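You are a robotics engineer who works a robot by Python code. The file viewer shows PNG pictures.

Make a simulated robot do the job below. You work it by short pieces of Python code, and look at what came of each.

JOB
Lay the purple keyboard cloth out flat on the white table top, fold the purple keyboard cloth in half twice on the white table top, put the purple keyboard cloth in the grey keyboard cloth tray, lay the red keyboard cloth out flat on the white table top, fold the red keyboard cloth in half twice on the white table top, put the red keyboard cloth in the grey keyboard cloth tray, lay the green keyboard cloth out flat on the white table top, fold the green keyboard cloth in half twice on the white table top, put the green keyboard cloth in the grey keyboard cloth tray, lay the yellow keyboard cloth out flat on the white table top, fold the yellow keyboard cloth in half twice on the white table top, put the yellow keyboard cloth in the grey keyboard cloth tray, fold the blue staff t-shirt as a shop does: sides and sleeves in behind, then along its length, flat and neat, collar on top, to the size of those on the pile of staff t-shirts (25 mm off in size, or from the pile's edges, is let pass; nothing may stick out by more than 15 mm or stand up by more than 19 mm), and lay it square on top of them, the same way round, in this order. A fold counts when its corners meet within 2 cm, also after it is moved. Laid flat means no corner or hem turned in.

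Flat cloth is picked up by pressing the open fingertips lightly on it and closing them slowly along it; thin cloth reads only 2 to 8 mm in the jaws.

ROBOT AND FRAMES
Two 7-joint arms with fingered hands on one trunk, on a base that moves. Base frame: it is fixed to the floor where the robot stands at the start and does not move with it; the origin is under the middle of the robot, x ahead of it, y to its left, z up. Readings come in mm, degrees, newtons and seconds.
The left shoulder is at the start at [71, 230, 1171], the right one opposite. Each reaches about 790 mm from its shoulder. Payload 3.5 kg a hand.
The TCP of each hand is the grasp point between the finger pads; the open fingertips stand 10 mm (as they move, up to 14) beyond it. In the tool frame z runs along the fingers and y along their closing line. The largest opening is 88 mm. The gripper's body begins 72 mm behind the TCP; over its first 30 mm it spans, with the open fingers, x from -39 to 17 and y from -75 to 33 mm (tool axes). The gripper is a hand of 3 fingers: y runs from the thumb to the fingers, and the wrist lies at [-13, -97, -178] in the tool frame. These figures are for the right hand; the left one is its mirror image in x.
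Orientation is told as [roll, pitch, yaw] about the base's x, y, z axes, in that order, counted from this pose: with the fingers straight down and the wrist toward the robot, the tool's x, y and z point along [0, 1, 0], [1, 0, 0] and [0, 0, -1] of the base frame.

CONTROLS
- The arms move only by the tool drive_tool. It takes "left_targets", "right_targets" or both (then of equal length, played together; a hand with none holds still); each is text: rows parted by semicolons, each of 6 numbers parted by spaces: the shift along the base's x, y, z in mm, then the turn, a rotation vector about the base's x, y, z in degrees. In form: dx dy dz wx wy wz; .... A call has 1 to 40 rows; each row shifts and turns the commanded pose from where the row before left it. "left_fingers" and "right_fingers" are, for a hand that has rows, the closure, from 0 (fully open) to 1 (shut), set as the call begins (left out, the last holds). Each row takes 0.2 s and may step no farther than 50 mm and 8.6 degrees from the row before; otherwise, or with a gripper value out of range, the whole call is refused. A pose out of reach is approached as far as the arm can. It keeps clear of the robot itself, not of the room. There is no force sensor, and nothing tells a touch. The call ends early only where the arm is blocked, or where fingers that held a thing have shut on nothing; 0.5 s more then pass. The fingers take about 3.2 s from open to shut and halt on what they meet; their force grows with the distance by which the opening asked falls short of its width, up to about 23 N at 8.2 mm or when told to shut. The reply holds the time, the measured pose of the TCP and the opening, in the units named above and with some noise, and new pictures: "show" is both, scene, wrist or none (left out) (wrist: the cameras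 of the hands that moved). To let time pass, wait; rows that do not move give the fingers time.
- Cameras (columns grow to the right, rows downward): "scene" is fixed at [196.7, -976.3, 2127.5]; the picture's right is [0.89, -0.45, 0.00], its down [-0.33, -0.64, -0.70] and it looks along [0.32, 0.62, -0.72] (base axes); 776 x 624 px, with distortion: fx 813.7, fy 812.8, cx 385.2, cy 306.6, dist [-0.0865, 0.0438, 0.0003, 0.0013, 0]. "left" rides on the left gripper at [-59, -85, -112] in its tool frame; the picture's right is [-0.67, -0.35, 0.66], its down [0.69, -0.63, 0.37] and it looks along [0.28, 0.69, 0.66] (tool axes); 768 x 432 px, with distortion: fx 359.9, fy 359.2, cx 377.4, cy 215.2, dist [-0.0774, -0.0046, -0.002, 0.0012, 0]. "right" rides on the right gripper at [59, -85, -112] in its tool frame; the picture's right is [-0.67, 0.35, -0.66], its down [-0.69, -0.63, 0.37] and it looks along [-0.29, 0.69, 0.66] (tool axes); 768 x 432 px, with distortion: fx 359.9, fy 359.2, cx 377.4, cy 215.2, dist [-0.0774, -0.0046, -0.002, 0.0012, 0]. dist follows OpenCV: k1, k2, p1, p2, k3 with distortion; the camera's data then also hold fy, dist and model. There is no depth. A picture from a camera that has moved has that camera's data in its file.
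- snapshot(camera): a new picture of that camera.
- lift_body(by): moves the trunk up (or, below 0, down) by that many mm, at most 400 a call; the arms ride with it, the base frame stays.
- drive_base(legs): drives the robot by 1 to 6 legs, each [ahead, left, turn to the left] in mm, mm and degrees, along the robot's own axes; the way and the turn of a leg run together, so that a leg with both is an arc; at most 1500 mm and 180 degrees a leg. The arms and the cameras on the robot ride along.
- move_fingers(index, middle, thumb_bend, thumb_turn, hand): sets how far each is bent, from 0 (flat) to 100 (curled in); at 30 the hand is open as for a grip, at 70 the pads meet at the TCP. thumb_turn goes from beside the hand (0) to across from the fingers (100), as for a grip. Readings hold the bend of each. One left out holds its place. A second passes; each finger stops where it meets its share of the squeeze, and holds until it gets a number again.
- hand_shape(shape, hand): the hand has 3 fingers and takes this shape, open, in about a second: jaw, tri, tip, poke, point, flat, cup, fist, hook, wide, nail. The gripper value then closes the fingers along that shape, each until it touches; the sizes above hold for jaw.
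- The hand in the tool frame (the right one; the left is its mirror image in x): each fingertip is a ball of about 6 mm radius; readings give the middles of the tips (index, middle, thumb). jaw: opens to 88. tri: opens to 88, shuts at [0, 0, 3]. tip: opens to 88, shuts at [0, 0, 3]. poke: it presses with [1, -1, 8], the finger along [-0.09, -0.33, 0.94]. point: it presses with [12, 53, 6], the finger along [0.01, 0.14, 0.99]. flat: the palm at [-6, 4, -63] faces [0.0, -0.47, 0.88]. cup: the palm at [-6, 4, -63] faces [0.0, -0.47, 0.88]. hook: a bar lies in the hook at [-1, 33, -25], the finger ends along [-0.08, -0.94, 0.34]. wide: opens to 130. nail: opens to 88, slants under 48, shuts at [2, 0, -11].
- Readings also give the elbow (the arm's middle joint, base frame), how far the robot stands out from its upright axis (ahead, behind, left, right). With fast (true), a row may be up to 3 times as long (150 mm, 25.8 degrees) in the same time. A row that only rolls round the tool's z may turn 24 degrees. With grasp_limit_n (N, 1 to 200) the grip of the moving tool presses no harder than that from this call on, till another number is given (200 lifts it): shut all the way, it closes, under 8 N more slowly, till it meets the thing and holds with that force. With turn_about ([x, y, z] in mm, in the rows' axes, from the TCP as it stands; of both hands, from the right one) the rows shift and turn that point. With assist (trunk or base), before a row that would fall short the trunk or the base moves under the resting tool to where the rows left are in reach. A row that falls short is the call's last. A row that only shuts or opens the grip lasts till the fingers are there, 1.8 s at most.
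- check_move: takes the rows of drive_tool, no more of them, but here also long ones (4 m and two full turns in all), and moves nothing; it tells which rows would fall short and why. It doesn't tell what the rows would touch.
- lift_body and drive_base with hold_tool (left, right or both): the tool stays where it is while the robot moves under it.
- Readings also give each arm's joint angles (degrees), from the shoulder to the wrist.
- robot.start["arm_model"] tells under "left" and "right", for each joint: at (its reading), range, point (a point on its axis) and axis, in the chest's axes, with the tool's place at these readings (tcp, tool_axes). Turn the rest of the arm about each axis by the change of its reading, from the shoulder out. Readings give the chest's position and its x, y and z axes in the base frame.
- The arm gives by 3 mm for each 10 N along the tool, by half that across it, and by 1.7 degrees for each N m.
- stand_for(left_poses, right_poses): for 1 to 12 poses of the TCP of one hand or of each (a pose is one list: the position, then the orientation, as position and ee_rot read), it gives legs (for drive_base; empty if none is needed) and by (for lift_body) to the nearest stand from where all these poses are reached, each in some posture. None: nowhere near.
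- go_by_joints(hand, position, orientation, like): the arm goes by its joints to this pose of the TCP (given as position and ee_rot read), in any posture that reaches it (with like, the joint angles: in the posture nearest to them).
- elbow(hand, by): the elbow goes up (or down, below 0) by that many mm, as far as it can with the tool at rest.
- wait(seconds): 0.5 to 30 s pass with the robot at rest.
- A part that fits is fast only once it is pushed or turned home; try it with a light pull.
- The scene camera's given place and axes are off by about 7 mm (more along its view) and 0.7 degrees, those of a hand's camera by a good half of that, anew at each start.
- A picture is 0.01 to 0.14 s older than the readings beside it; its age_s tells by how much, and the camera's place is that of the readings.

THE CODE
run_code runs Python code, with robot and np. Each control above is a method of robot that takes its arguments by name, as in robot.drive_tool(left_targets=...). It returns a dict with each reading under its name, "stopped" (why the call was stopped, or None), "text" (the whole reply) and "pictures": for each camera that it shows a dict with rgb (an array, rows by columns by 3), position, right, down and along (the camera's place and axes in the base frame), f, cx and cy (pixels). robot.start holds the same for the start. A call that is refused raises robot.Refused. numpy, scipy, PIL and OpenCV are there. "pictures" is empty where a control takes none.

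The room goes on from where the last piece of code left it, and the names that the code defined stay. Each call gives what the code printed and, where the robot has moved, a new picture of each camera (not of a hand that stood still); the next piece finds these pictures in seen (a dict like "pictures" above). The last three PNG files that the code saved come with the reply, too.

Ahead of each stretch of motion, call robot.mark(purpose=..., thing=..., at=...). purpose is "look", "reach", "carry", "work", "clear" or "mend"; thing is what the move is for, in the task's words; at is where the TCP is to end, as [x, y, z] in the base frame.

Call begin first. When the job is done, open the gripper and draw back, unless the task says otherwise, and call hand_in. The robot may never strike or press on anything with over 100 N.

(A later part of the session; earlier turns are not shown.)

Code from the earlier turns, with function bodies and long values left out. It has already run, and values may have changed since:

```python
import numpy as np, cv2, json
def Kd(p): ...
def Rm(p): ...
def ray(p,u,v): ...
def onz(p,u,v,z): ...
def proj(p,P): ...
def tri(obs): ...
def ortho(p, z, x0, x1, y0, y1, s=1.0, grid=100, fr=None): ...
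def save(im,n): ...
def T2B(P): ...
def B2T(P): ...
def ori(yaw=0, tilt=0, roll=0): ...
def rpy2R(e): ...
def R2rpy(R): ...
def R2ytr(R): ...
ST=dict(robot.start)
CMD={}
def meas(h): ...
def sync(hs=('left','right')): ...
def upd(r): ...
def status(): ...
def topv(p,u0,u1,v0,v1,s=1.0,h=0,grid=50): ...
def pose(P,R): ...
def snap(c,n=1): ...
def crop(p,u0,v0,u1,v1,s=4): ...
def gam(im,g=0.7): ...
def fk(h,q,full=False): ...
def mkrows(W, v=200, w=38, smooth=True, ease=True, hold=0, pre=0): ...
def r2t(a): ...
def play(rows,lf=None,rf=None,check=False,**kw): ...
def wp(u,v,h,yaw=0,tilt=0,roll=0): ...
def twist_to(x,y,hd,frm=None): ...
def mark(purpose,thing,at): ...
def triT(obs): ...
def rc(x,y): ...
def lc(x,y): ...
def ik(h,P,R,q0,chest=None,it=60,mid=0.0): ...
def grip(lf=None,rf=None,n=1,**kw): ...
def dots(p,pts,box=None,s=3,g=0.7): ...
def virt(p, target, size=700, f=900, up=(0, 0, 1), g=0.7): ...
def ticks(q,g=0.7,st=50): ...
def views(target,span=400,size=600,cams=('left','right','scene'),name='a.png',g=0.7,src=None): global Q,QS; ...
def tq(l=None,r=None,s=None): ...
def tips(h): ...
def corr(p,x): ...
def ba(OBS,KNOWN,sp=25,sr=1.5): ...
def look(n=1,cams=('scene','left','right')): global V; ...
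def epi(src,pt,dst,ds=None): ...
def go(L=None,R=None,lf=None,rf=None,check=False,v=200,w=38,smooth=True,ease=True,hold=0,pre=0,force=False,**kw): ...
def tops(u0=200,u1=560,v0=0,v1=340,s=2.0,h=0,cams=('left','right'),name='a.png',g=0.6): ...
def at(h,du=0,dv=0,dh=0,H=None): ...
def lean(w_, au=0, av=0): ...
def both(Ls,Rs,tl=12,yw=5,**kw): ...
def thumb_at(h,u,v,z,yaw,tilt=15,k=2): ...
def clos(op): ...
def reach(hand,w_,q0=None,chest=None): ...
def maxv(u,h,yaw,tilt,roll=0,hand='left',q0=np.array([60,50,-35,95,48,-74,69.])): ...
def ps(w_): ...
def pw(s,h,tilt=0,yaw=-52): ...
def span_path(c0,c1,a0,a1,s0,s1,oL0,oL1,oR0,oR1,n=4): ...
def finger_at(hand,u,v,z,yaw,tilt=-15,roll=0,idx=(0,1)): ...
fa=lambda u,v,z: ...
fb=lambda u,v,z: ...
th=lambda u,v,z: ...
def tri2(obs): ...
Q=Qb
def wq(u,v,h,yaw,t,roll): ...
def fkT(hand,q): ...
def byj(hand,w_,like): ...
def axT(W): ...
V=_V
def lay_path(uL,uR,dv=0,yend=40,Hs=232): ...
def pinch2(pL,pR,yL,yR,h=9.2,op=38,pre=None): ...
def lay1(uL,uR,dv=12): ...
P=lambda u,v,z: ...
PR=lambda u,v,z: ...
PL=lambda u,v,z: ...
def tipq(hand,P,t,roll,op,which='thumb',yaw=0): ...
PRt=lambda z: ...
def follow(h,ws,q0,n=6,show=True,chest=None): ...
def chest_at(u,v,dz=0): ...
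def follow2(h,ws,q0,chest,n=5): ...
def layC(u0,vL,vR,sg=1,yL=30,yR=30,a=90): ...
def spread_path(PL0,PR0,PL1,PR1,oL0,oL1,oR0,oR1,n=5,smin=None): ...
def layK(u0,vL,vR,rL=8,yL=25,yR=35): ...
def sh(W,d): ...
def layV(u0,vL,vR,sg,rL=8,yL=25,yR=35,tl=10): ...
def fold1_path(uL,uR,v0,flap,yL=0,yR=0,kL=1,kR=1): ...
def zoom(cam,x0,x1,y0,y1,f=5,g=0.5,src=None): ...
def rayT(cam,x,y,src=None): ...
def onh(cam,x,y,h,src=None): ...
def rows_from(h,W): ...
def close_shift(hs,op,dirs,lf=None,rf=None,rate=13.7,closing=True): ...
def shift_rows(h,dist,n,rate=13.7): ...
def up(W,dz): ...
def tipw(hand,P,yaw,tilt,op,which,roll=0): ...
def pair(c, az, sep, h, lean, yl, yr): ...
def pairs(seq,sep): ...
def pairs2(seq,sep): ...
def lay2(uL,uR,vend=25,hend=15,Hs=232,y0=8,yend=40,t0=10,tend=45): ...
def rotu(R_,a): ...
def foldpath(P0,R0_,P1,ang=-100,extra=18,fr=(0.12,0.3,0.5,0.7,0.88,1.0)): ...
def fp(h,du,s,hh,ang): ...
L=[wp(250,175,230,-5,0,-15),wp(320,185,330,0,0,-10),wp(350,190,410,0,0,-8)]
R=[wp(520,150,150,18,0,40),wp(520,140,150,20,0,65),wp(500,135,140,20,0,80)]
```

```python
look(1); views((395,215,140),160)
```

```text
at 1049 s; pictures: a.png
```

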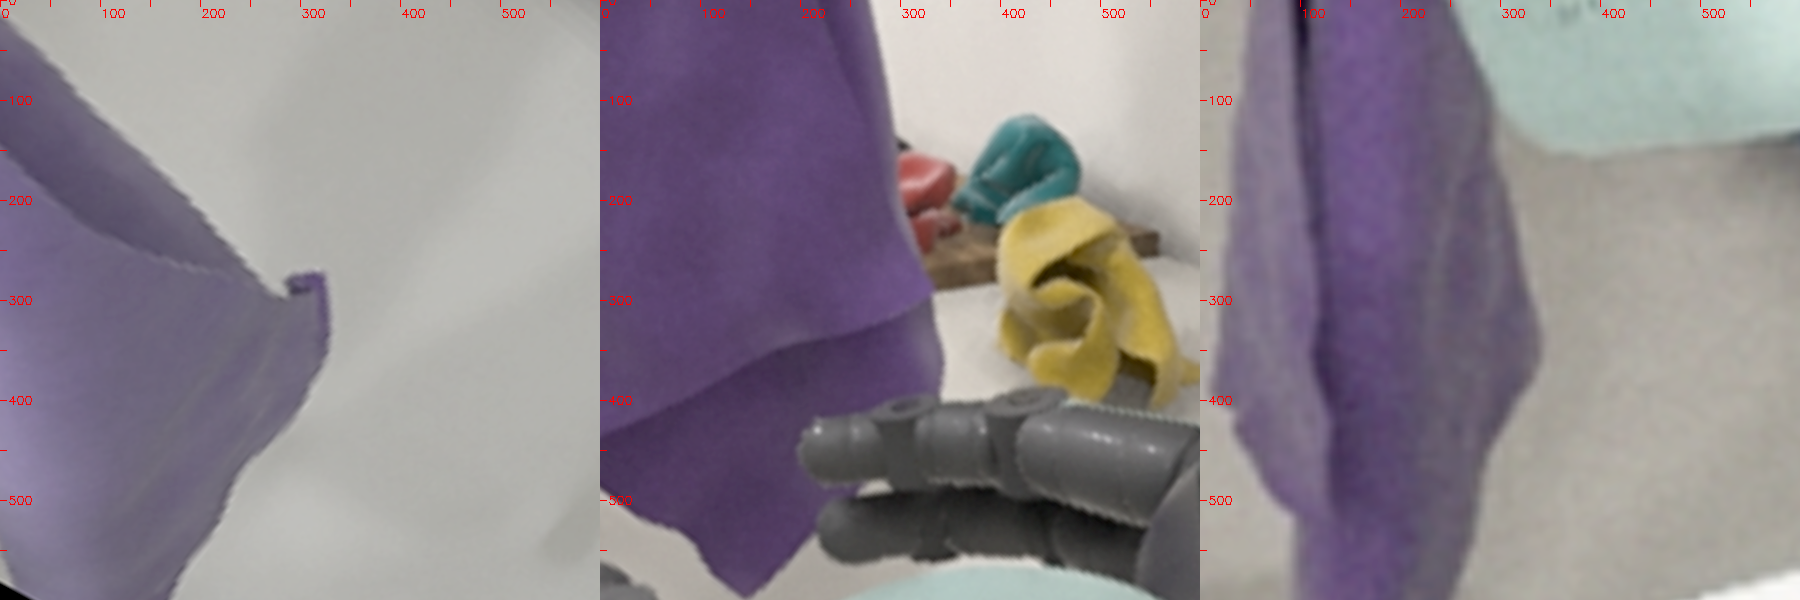

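```python
print('corner',tq(l=(325,272),r=(333,290)))
print('hem',tq(l=(328,345),r=(275,320)), tq(l=(245,460),r=(175,348)),tq(l=(170,590),r=(30,425)))
print('edge',tq(l=(280,297),r=(300,225)))
Wl=wp(370,170,420,-65,0,-8)
if go(L=Wl,check=True):
    go(L=Wl,R=wp(505,140,140,10,0,80),w=30,hold=3)
    r=upd(robot.wait(seconds=2))
    look(1); status(); views((410,160,145),160)
```

```text
corner (array([401.7, 221.4, 143.6]), [0.2, 0.2])
hem (array([402.4, 203.3, 138.2]), [0.3, 0.3]) (array([381.3, 179.1, 127.2]), [4.9, 4.9]) (array([358.8, 146. , 103.8]), [3.5, 3.5])
edge (array([391.2, 213.5, 159. ]), [3.3, 3.3])
10 rows: every row is in reach
left T [369.3 170.4 420.5] ytr [-65.2   0.1  -8. ] open 0.0 err [-0.7  0.4  0.5] elbow [ -0.2  88.8 508. ] q [100.  52. -57. 106. 129. -81.  41.]
right T [504.1 140.3 140.3] ytr [10.2 -0.3 80.1] open 35.9 err [-0.9  0.3  0.3] elbow [ 867.6 -108.9  299. ] q [ 23.  70. -56. 112.   9.  26. 113.]
t 1056.9 base [ 359.4 -235.1] -0.1 chest [ 359.2 -234.4  412.5] bow 5.5 [-269.0, 185.0] stopped None
at 1057 s; pictures: scene, right, left, a.png
```

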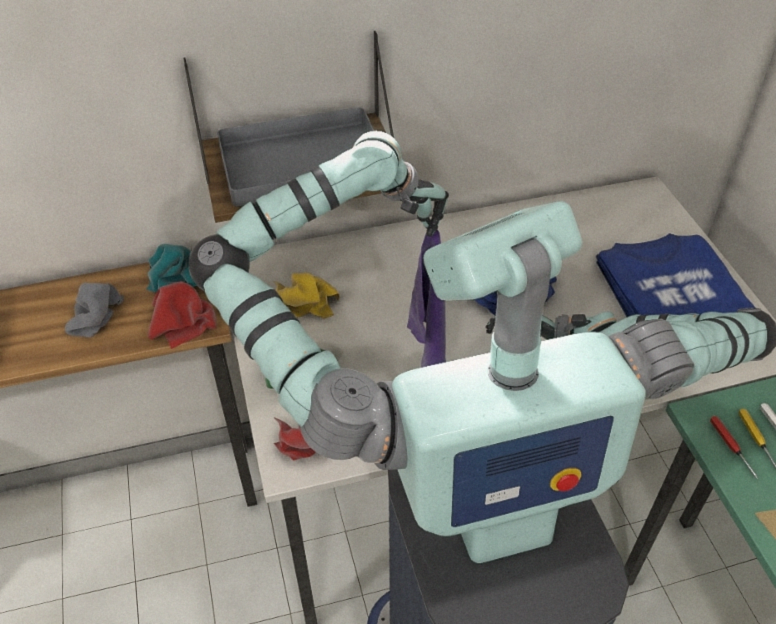

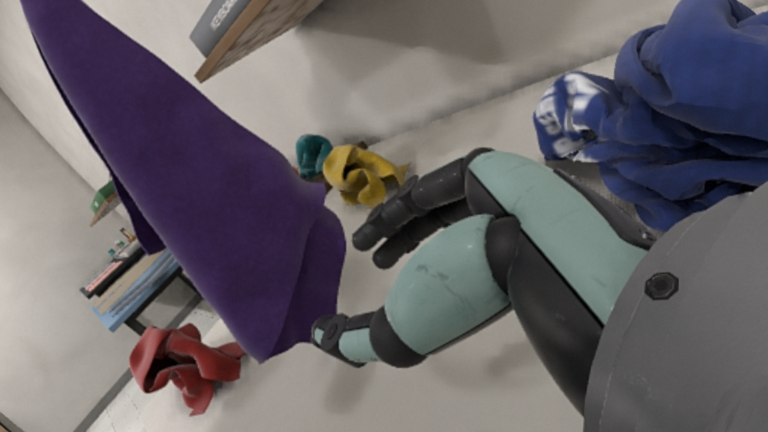

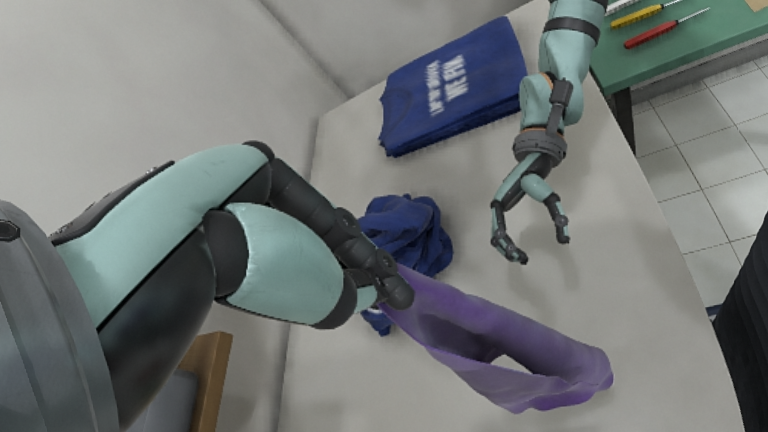

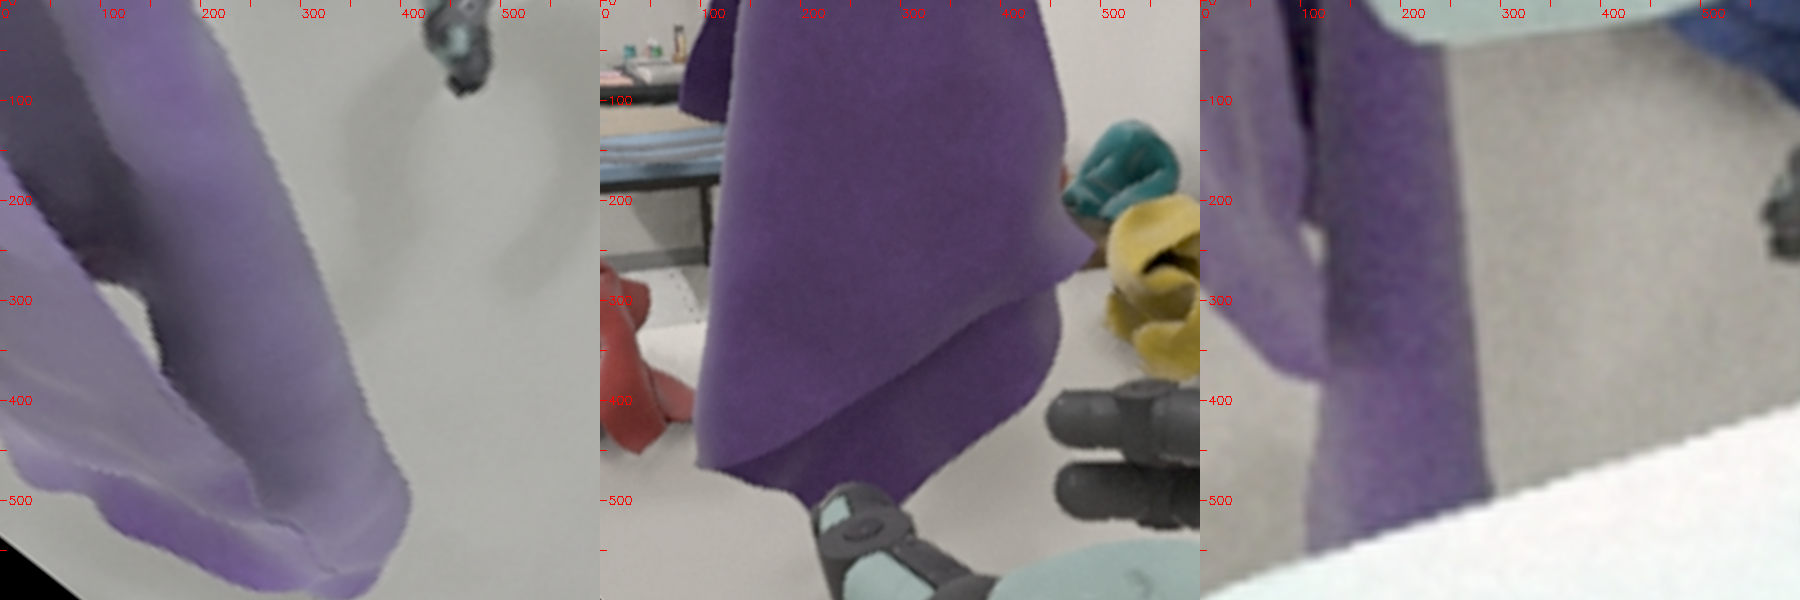

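```python
look(1); views((385,200,200),330,size=640)
print(B2T(V['right']['position']),B2T(V['left']['position']),tips('left'))
save(zoom('left',330,630,190,430,4,0.6),'b.png')
```

```text
[619.3  73.7 218.2] [308.   92.3 543.2] [[360.7 163.6 424.2]
 [367.  180.5 413.8]
 [369.7 173.5 420.4]]
at 1059 s; pictures: a.png, b.png
```

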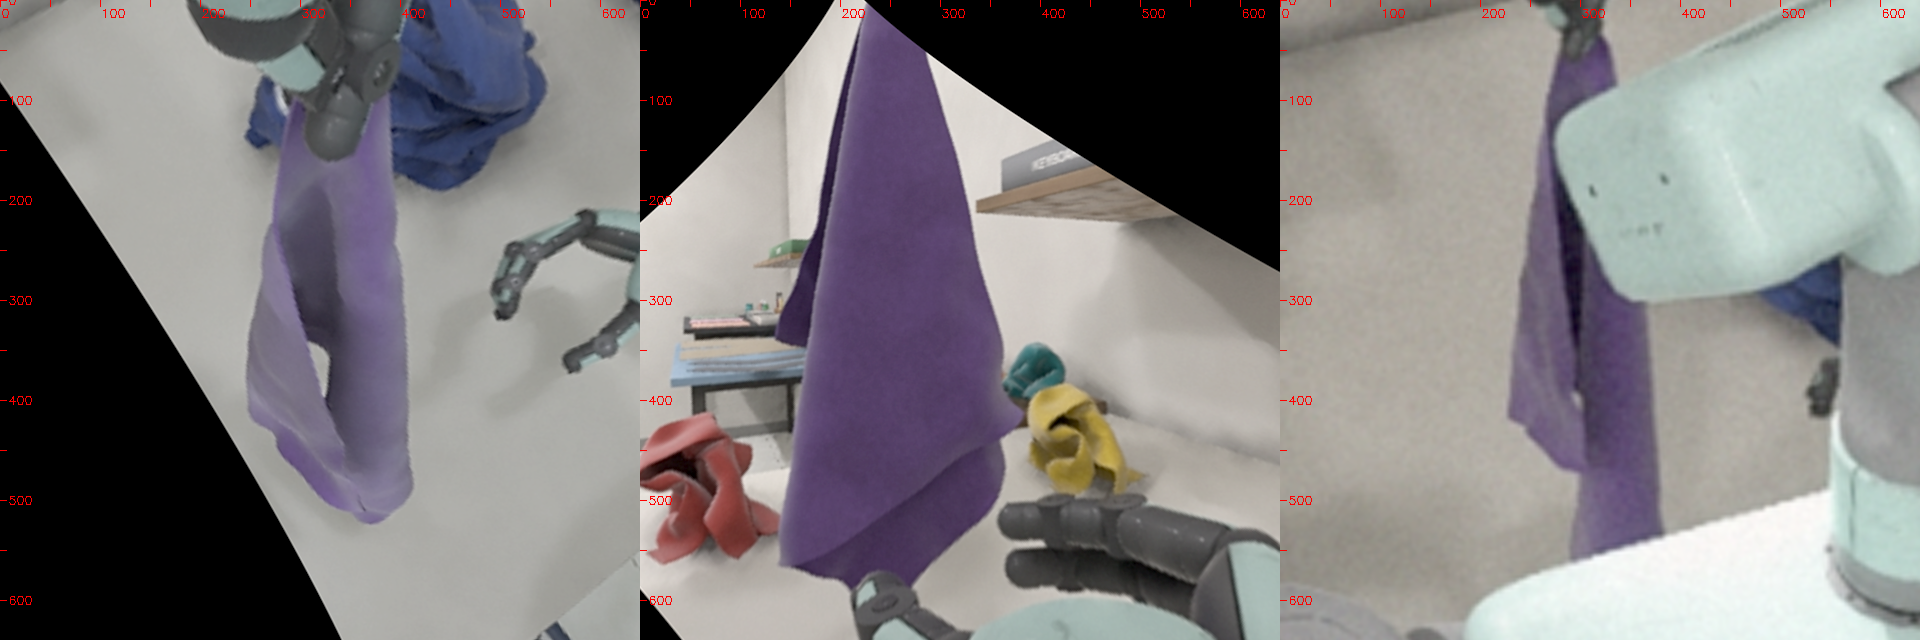

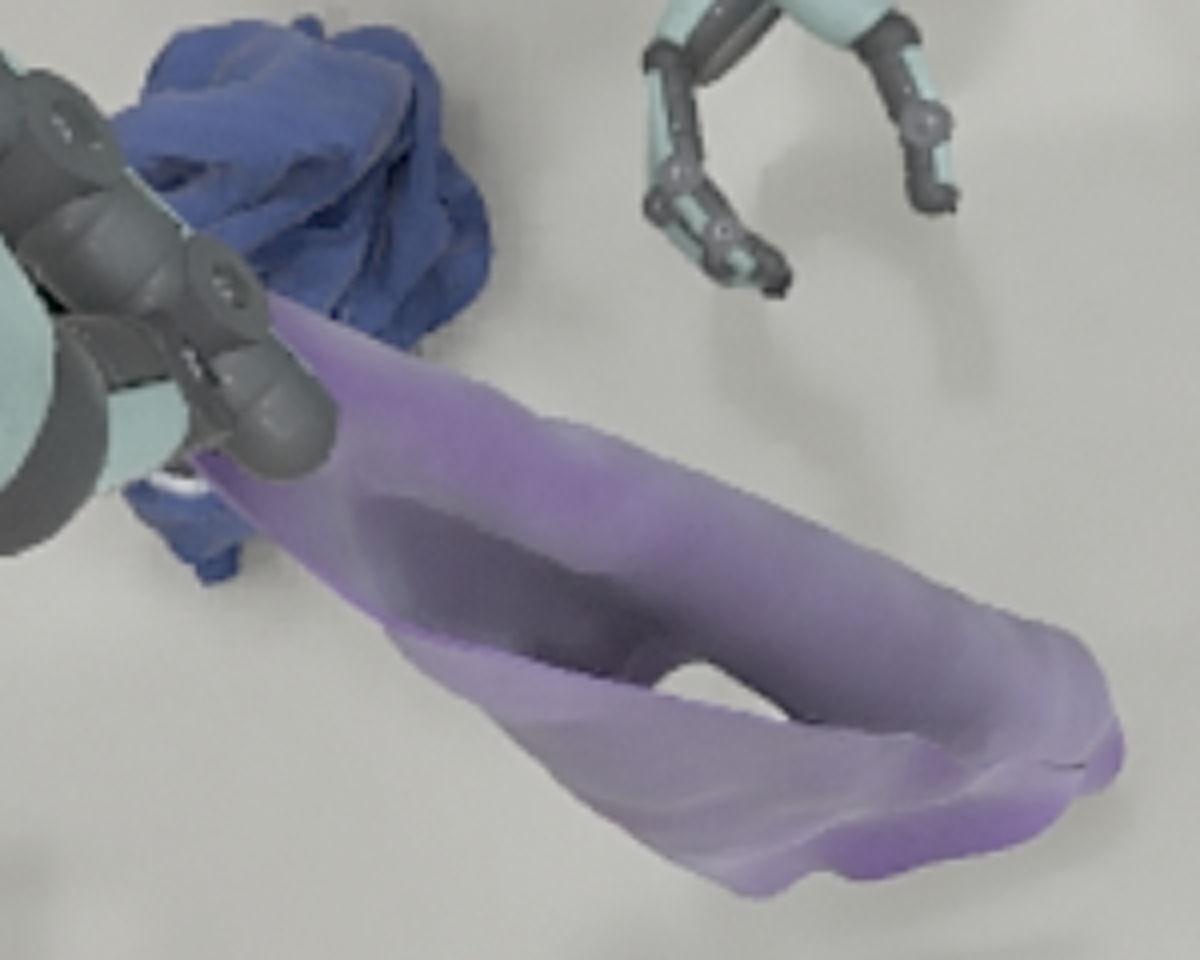

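```python
Q1=dict(Q)
for hh in (150,155,160,165,170):
    P=onh('right',383,410,hh,src=Q); print(hh,P.round(),np.linalg.norm(P-[367,176,417]).round())
for y in (40,55,70):
    for rl in (80,60):
        print(y,rl,end=' '); go(R=[wp(490,200,150,(y+10)/2,0,rl),wp(440,250,160,y,0,rl),wp(400,205,160,y,0,rl)],check=True)
```

```text
150 [391. 236. 150.] 275.0
155 [408. 224. 155.] 269.0
160 [424. 212. 160.] 266.0
165 [441. 200. 165.] 264.0
170 [458. 188. 170.] 263.0
40 80 7 rows: every row is in reach
40 60 8 rows: every row is in reach
55 80 9 rows: every row is in reach
55 60 10 rows: every row is in reach
70 80 11 rows: right hand would fall short: row 8, 9 (row 8: the arm is stretched; short by 3.0 mm and 1.0 degrees; another posture of the arm reaches the last pose; with assist the robot looks for a place from which the rows are in reach)
70 60 12 rows: every row is in reach
at 1059 s; pictures: scene
```

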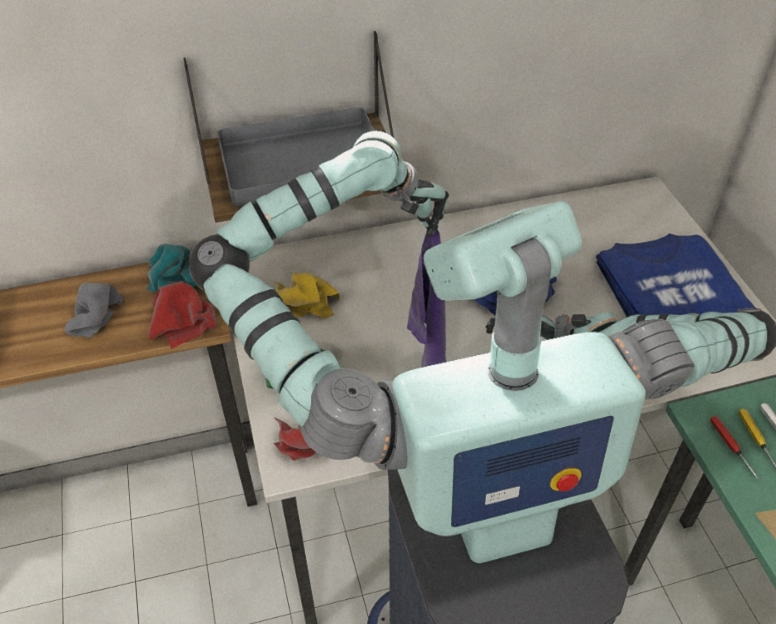

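```python
R=[wp(495,215,155,38,0,75),wp(432,285,168,66,0,68)]
if go(R=R,check=True):
    mark('reach','purple keyboard cloth',(395,220,163))
    go(R=R,v=150,hold=1)
    V1=V; look(1); status()
    Vx={'left':V1['right'],'right':V['right'],'scene':V['scene']}
    views((395,225,155),130,src=Vx,cams=('left','right'),size=800)
```

```text
9 rows: right hand would fall short: row 8, 9 (row 8: the arm is stretched; short by 4.0 mm and 1.0 degrees; the last pose is in reach with the trunk moved by -100.0 mm; with assist the robot looks for a place from which the rows are in reach)
at 1059 s; pictures: scene
```

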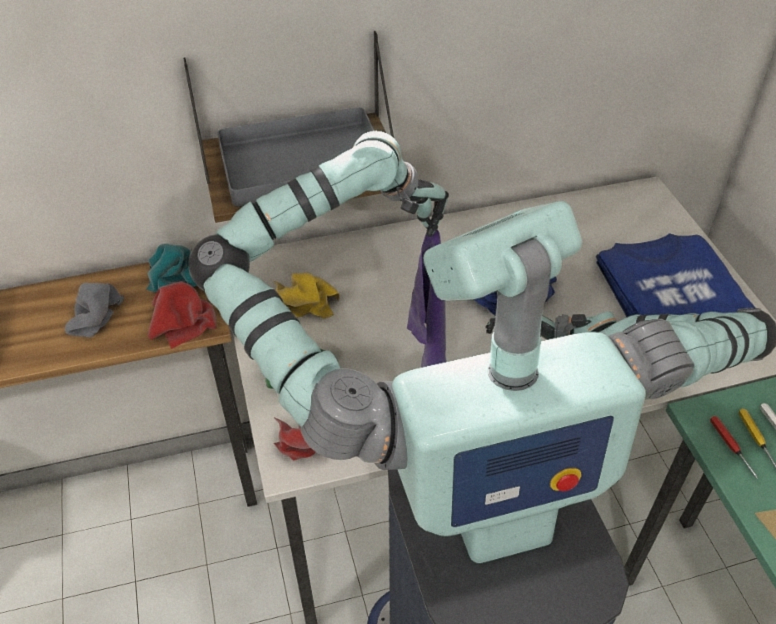

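```python
R=[wp(495,215,158,38,0,68),wp(432,280,175,66,0,55)]
if go(R=R,check=True):
    mark('reach','purple keyboard cloth',(395,220,163))
    go(R=R,v=150,hold=1)
    V1=V; look(1); status()
    Vx={'left':V1['right'],'right':V['right'],'scene':V['scene']}
    views((395,225,155),130,src=Vx,cams=('left','right'),size=800)
```

```text
10 rows: every row is in reach
left T [368.3 170.4 420.5] ytr [-65.2   0.1  -8.1] open 0.0 err [-1.7  0.4  0.5] elbow [ -0.2  88.8 509. ] q [100.  52. -57. 106. 129. -81.  42.]
right T [431.9 280.9 174.9] ytr [65.9  0.3 55.2] open 35.9 err [-0.1  0.9 -0.1] elbow [649.4 114.2 364. ] q [ 81.  31. -92.  37. -45. 100. 106.]
t 1062.2 base [ 359.4 -235.1] -0.1 chest [ 358.3 -233.   412.5] bow 5.5 [-269.0, 185.0] stopped None
at 1063 s; pictures: scene, right, a.png
```

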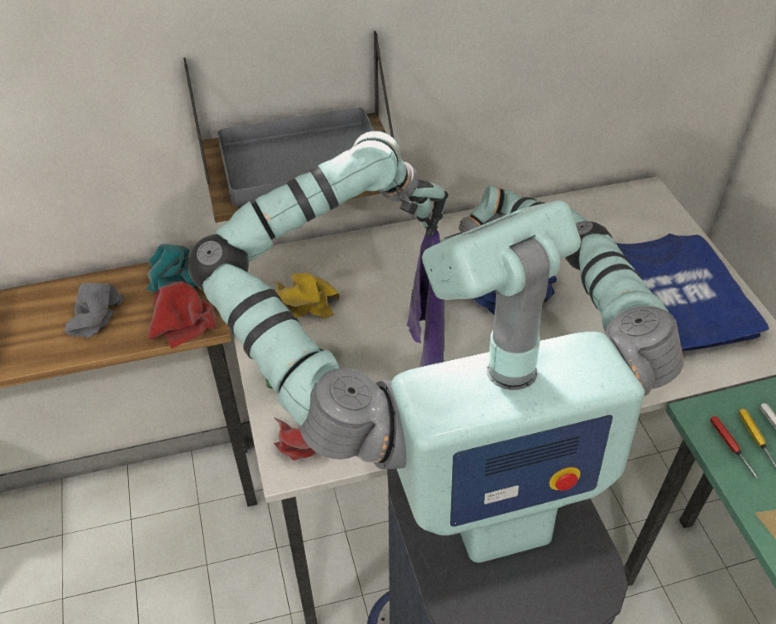

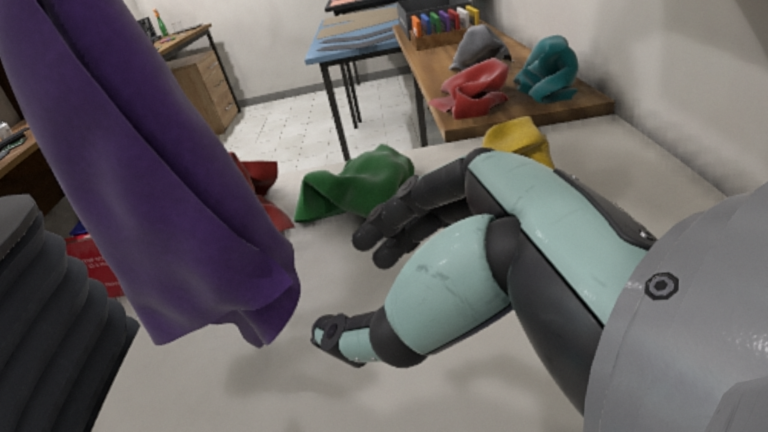

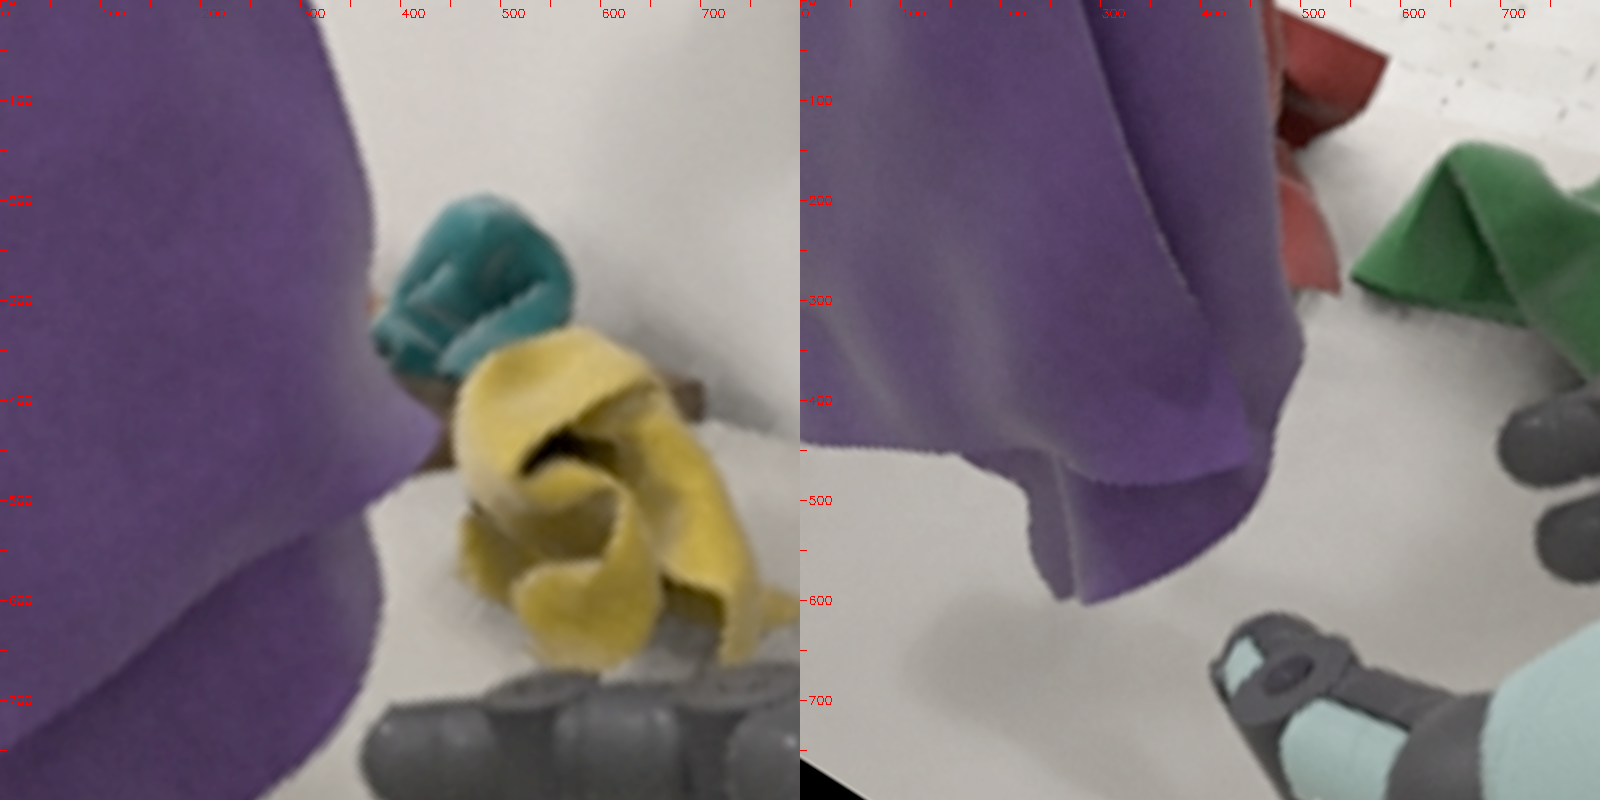

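```python
print('corner',tq(l=(443,420),r=(452,462)))
print('hem',tq(l=(400,478),r=(330,484)),tq(l=(310,528),r=(235,448)),tq(l=(200,600),r=(20,443)))
print('edge',tq(l=(385,370),r=(425,375)),tq(l=(372,220),r=(345,200)),tq(l=(345,100),r=(300,70)))
print('backroll',tq(l=(382,600),r=(503,345)), tq(l=(365,690),r=(472,450)))
```

```text
corner (array([395.8, 234.7, 148.9]), [2.0, 2.0])
hem (array([406.7, 218.1, 144.7]), [1.3, 1.3]) (array([407. , 199.7, 141.7]), [1.1, 1.1]) (array([426.3, 170. , 143.4]), [2.8, 2.8])
edge (array([389.4, 226.5, 158. ]), [1.0, 1.0]) (array([396.3, 217. , 187.5]), [2.9, 2.9]) (array([397.6, 211.4, 206.7]), [3.5, 3.5])
backroll (array([363.8, 230.8, 125.6]), [17.2, 17.2]) (array([367.1, 226.9, 105.4]), [12.7, 12.7])
at 1063 s; pictures: none, as the robot has not moved
```

```python
R=[wp(403,250,180,74,0,52),wp(399,212,160,80,0,55)]
if go(R=R,check=True):
    go(R=R,rf=clos(30),v=70,hold=1)
    look(1); status(); views((399,215,158),110,size=600); print(tips('right'))
```

```text
4 rows: every row is in reach
left T [368.2 170.4 420.5] ytr [-65.2   0.1  -8.1] open 0.0 err [-1.8  0.4  0.5] elbow [ -0.2  88.8 509. ] q [100.  52. -57. 106. 129. -81.  42.]
right T [398.4 212.4 159.9] ytr [80.   0.1 55. ] open 30.6 err [-0.6  0.4 -0.1] elbow [653.5 114.  367. ] q [ 81.  32. -93.  53. -47.  96. 106.]
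t 1065.3 base [ 359.4 -235.1] -0.1 chest [ 358.1 -233.1  412.5] bow 5.5 [-269.0, 185.0] stopped None
[[377.  211.2 162.2]
 [378.6 218.4 150.2]
 [419.9 206.4 158.1]]
at 1066 s; pictures: scene, right, a.png
```

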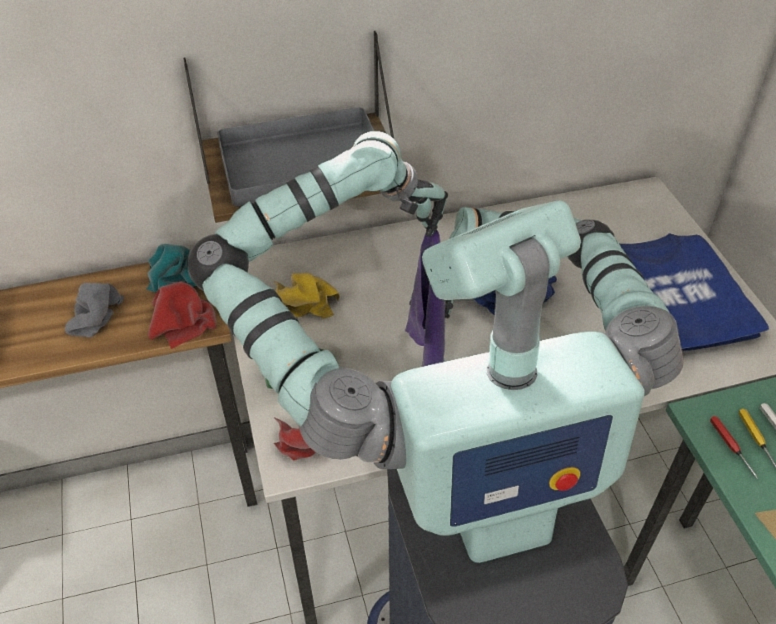

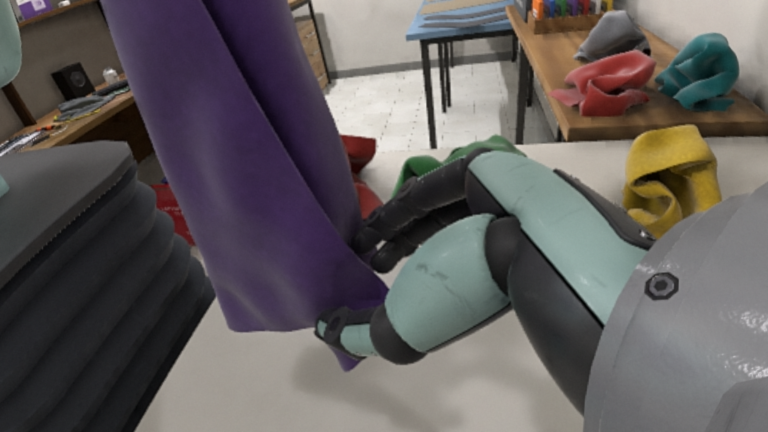

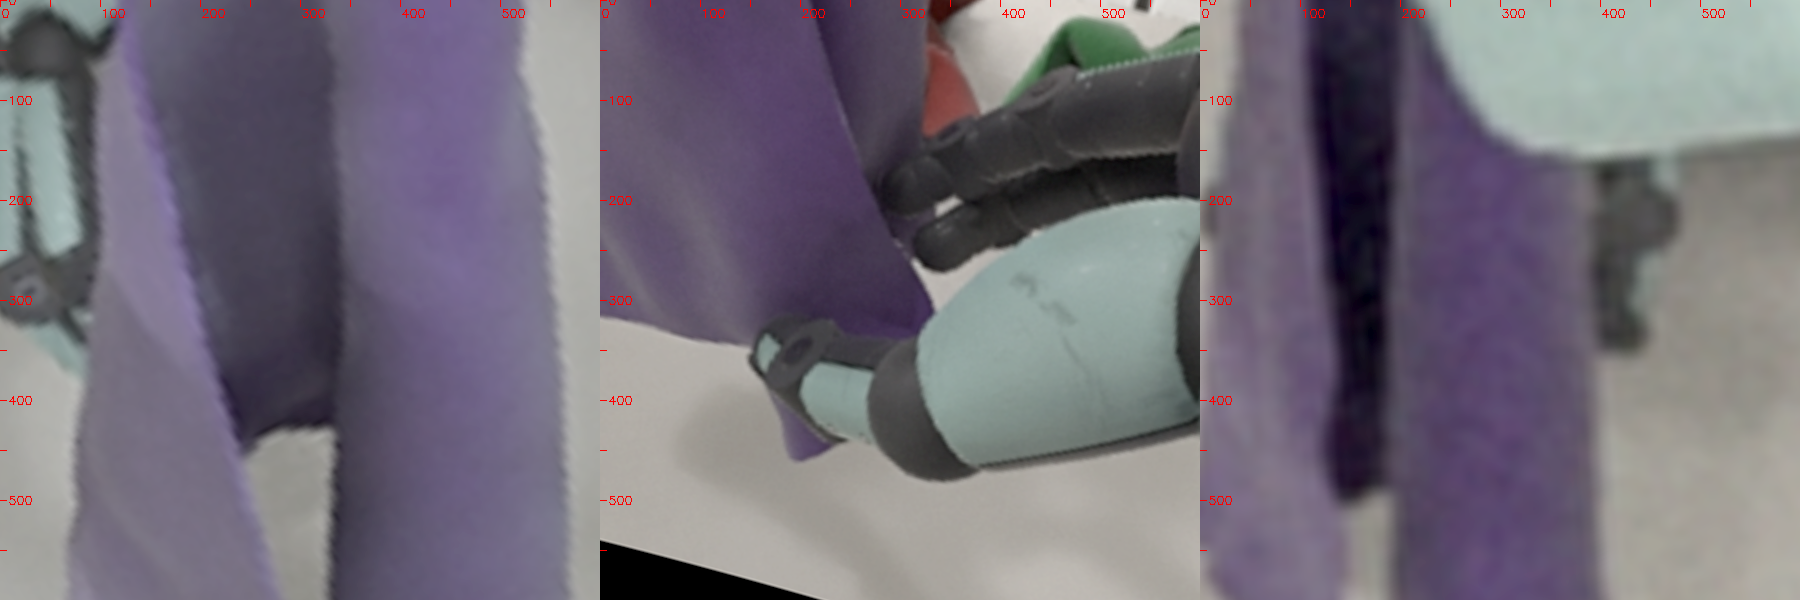

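```python
grip(rf=1.0)
look(2); views((399,215,158),90,size=800,cams=('right',)); print(tips('right'))
PL0=B2T(CMD['left'][0]); PR0=B2T(CMD['right'][0]); print(np.linalg.norm(PL0-PR0))
```

```text
[[396.5 207.5 162.5]
 [399.1 216.  149.8]
 [403.5 209.9 157.3]]
264.9622614637785
at 1070 s; pictures: scene, right, a.png
```

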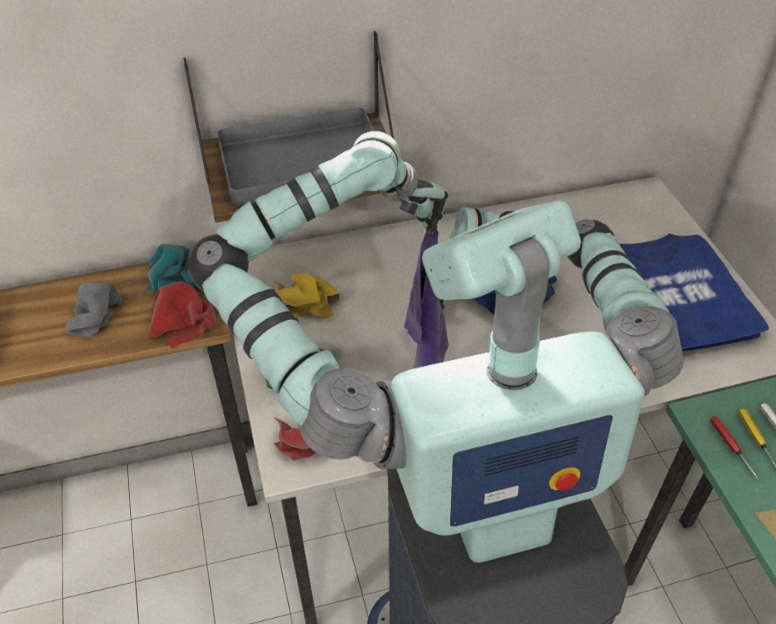

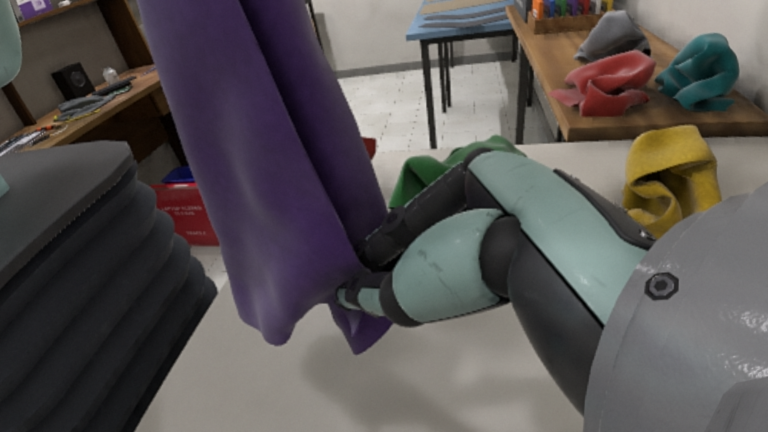

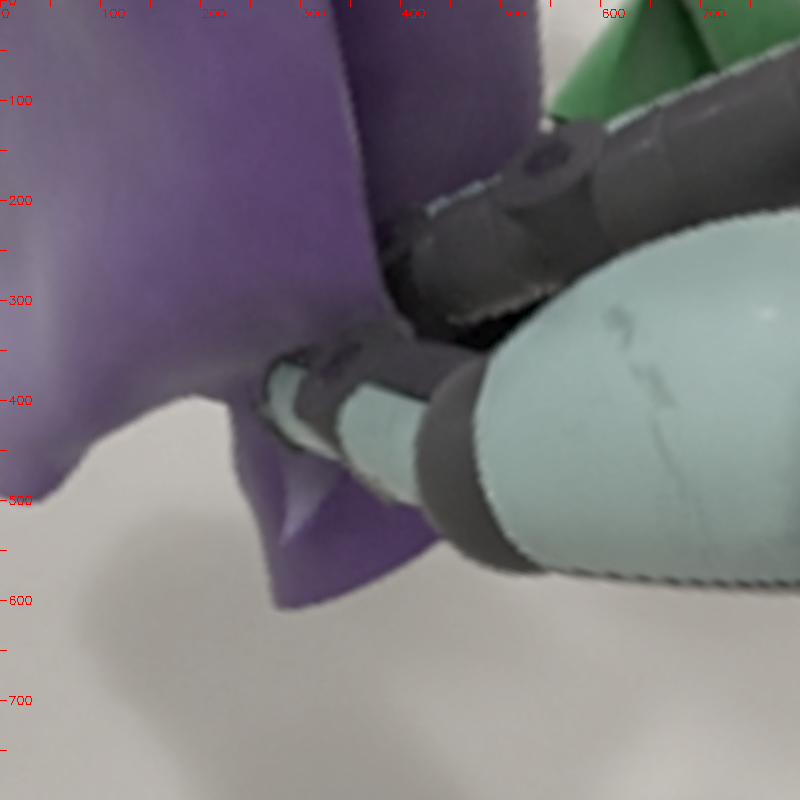

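```python
for y in (0,8,16):
    L,R=spread_path(PL0,PR0,(230,240,295),(490,240,295),(-65,0,-8),(-y,5,-18),(80,0,55),(y,5,18),n=5,smin=252)
    print(y,end=' ')
    if go(L=L,R=R,check=True): break
for a,b in zip(L,R): print(B2T(a[0]).round(),B2T(b[0]).round())
mark('work','purple keyboard cloth',L[-1])
go(L=L,R=R,v=130,w=30,hold=2)
look(1); status(); views((360,240,190),380)
```

```text
0 13 rows: every row is in reach
[330. 182. 405.] [429. 219. 177.]
[294. 195. 388.] [455. 226. 196.]
[265. 209. 362.] [475. 231. 224.]
[244. 224. 330.] [486. 236. 258.]
[230. 240. 295.] [490. 240. 295.]
left T [228.3 239.7 294.9] ytr [ -0.1   5.  -18. ] open 0.0 err [-1.7 -0.3 -0.1] elbow [-105.1   18.9  461. ] q [ 82.  73. -66. 129.  78. -75. 111.]
right T [488.9 240.3 295.5] ytr [ 0.1  5.1 17.5] open 0.0 err [-1.1  0.3  0.5] elbow [703.4  -7.3 661. ] q [ 146.   56. -147.  128.   44.  -28.  146.]
t 1074.6 base [ 359.4 -235.1] -0.1 chest [ 357.6 -234.5  413.5] bow 5.4 [-269.0, 185.0] stopped None
at 1075 s; pictures: scene, right, left, a.png
```

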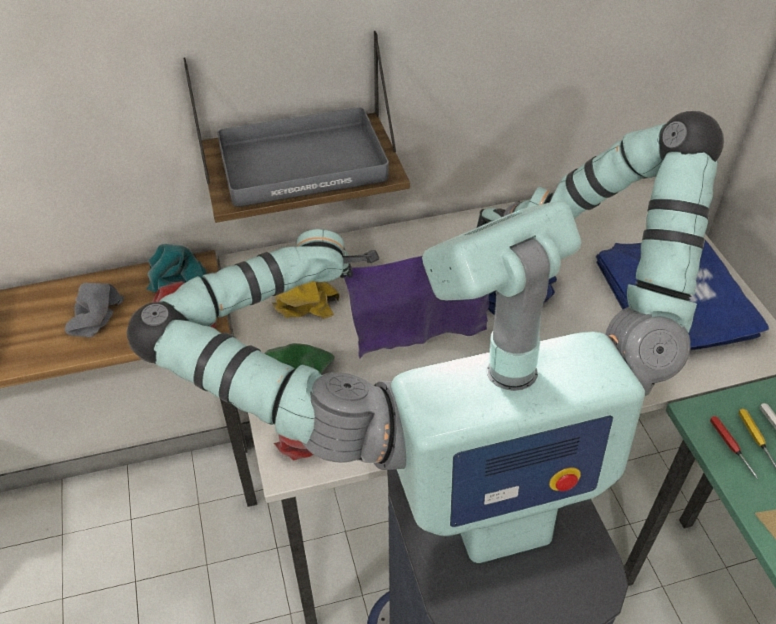

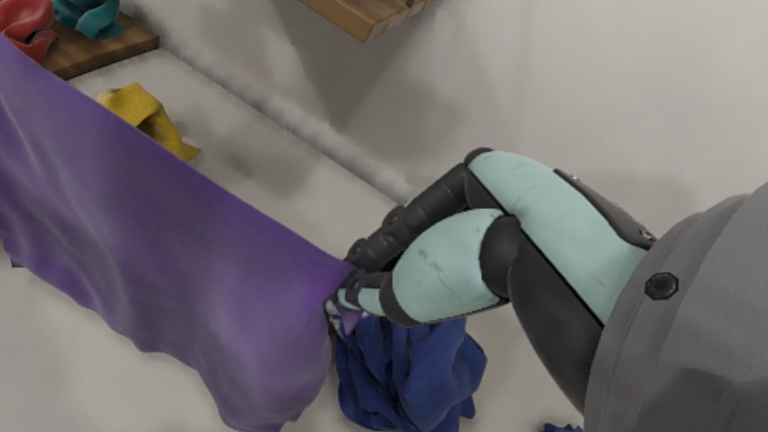

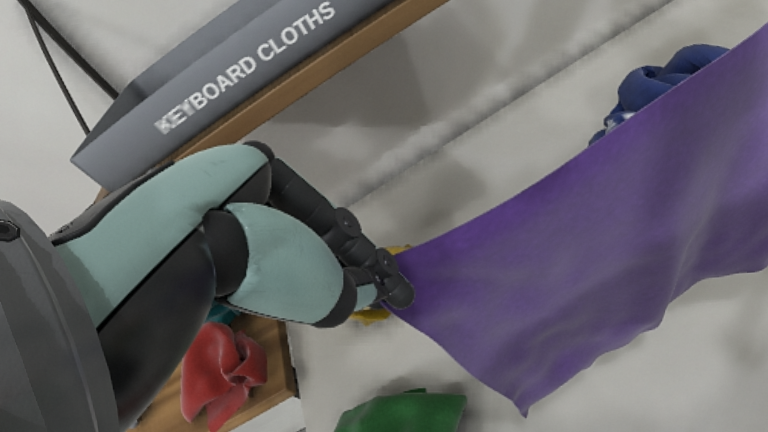

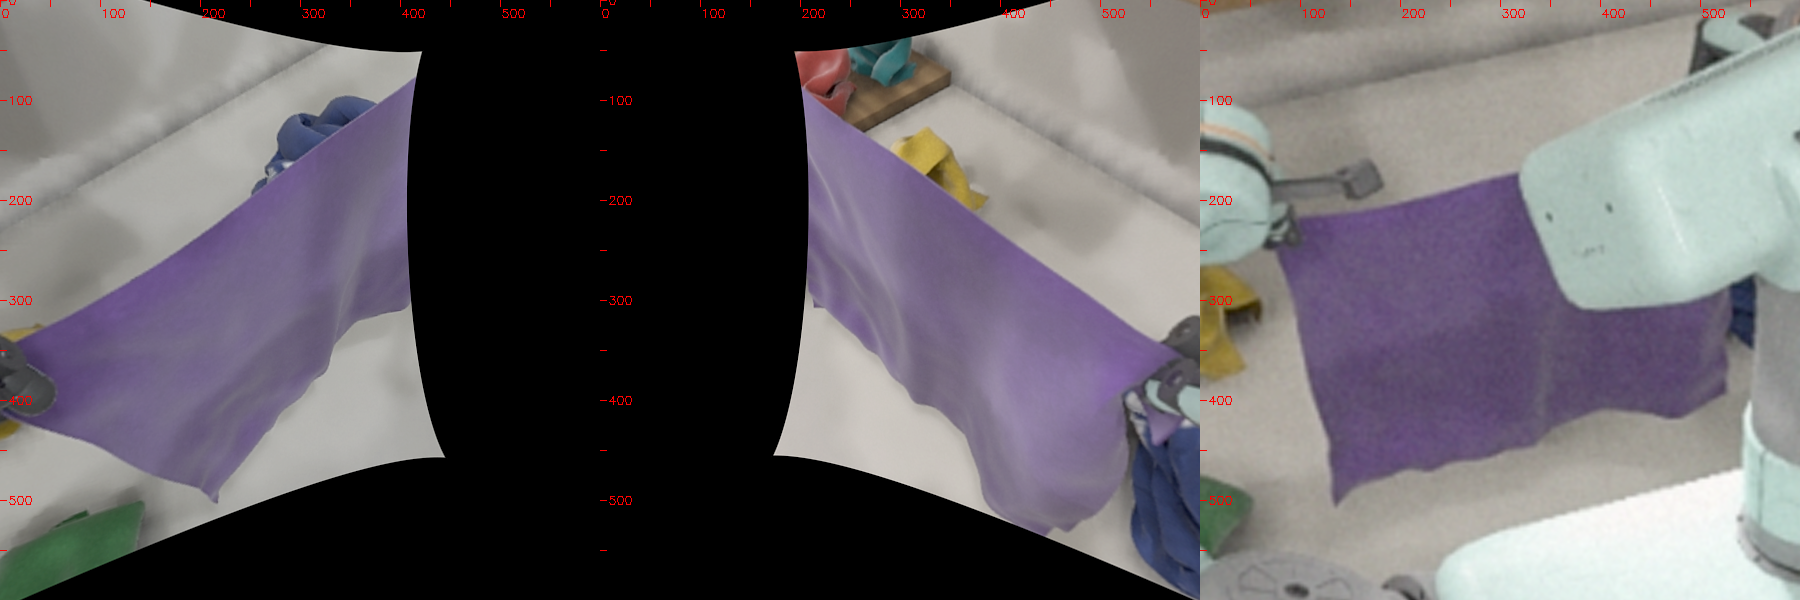

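```python
R=[wp(487,238,287,8,0,-15)]; L=[wp(231,238,290,0,0,-15)]
if go(L=L,R=R,check=True):
    go(L=L,R=R,v=100,w=30,hold=2)
look(1); status(); views((420,240,190),300)
```

```text
6 rows: every row is in reach
left T [229.6 237.8 290.9] ytr [ -0.1   0.3 -15. ] open 0.0 err [-1.4 -0.2  0.9] elbow [-95.   29.2 467. ] q [ 85.  71. -68. 126.  85. -79. 109.]
right T [486.5 239.2 287.3] ytr [  8.1  -0.2 -15. ] open 0.0 err [-0.5  1.2  0.3] elbow [607.7   5.4 679. ] q [ 149.   38. -142.  120.   87.  -44.  107.]
t 1078.3 base [ 359.4 -235.1] -0.1 chest [ 357.4 -234.5  413.6] bow 5.4 [-269.0, 185.0] stopped None
at 1079 s; pictures: scene, right, left, a.png
```

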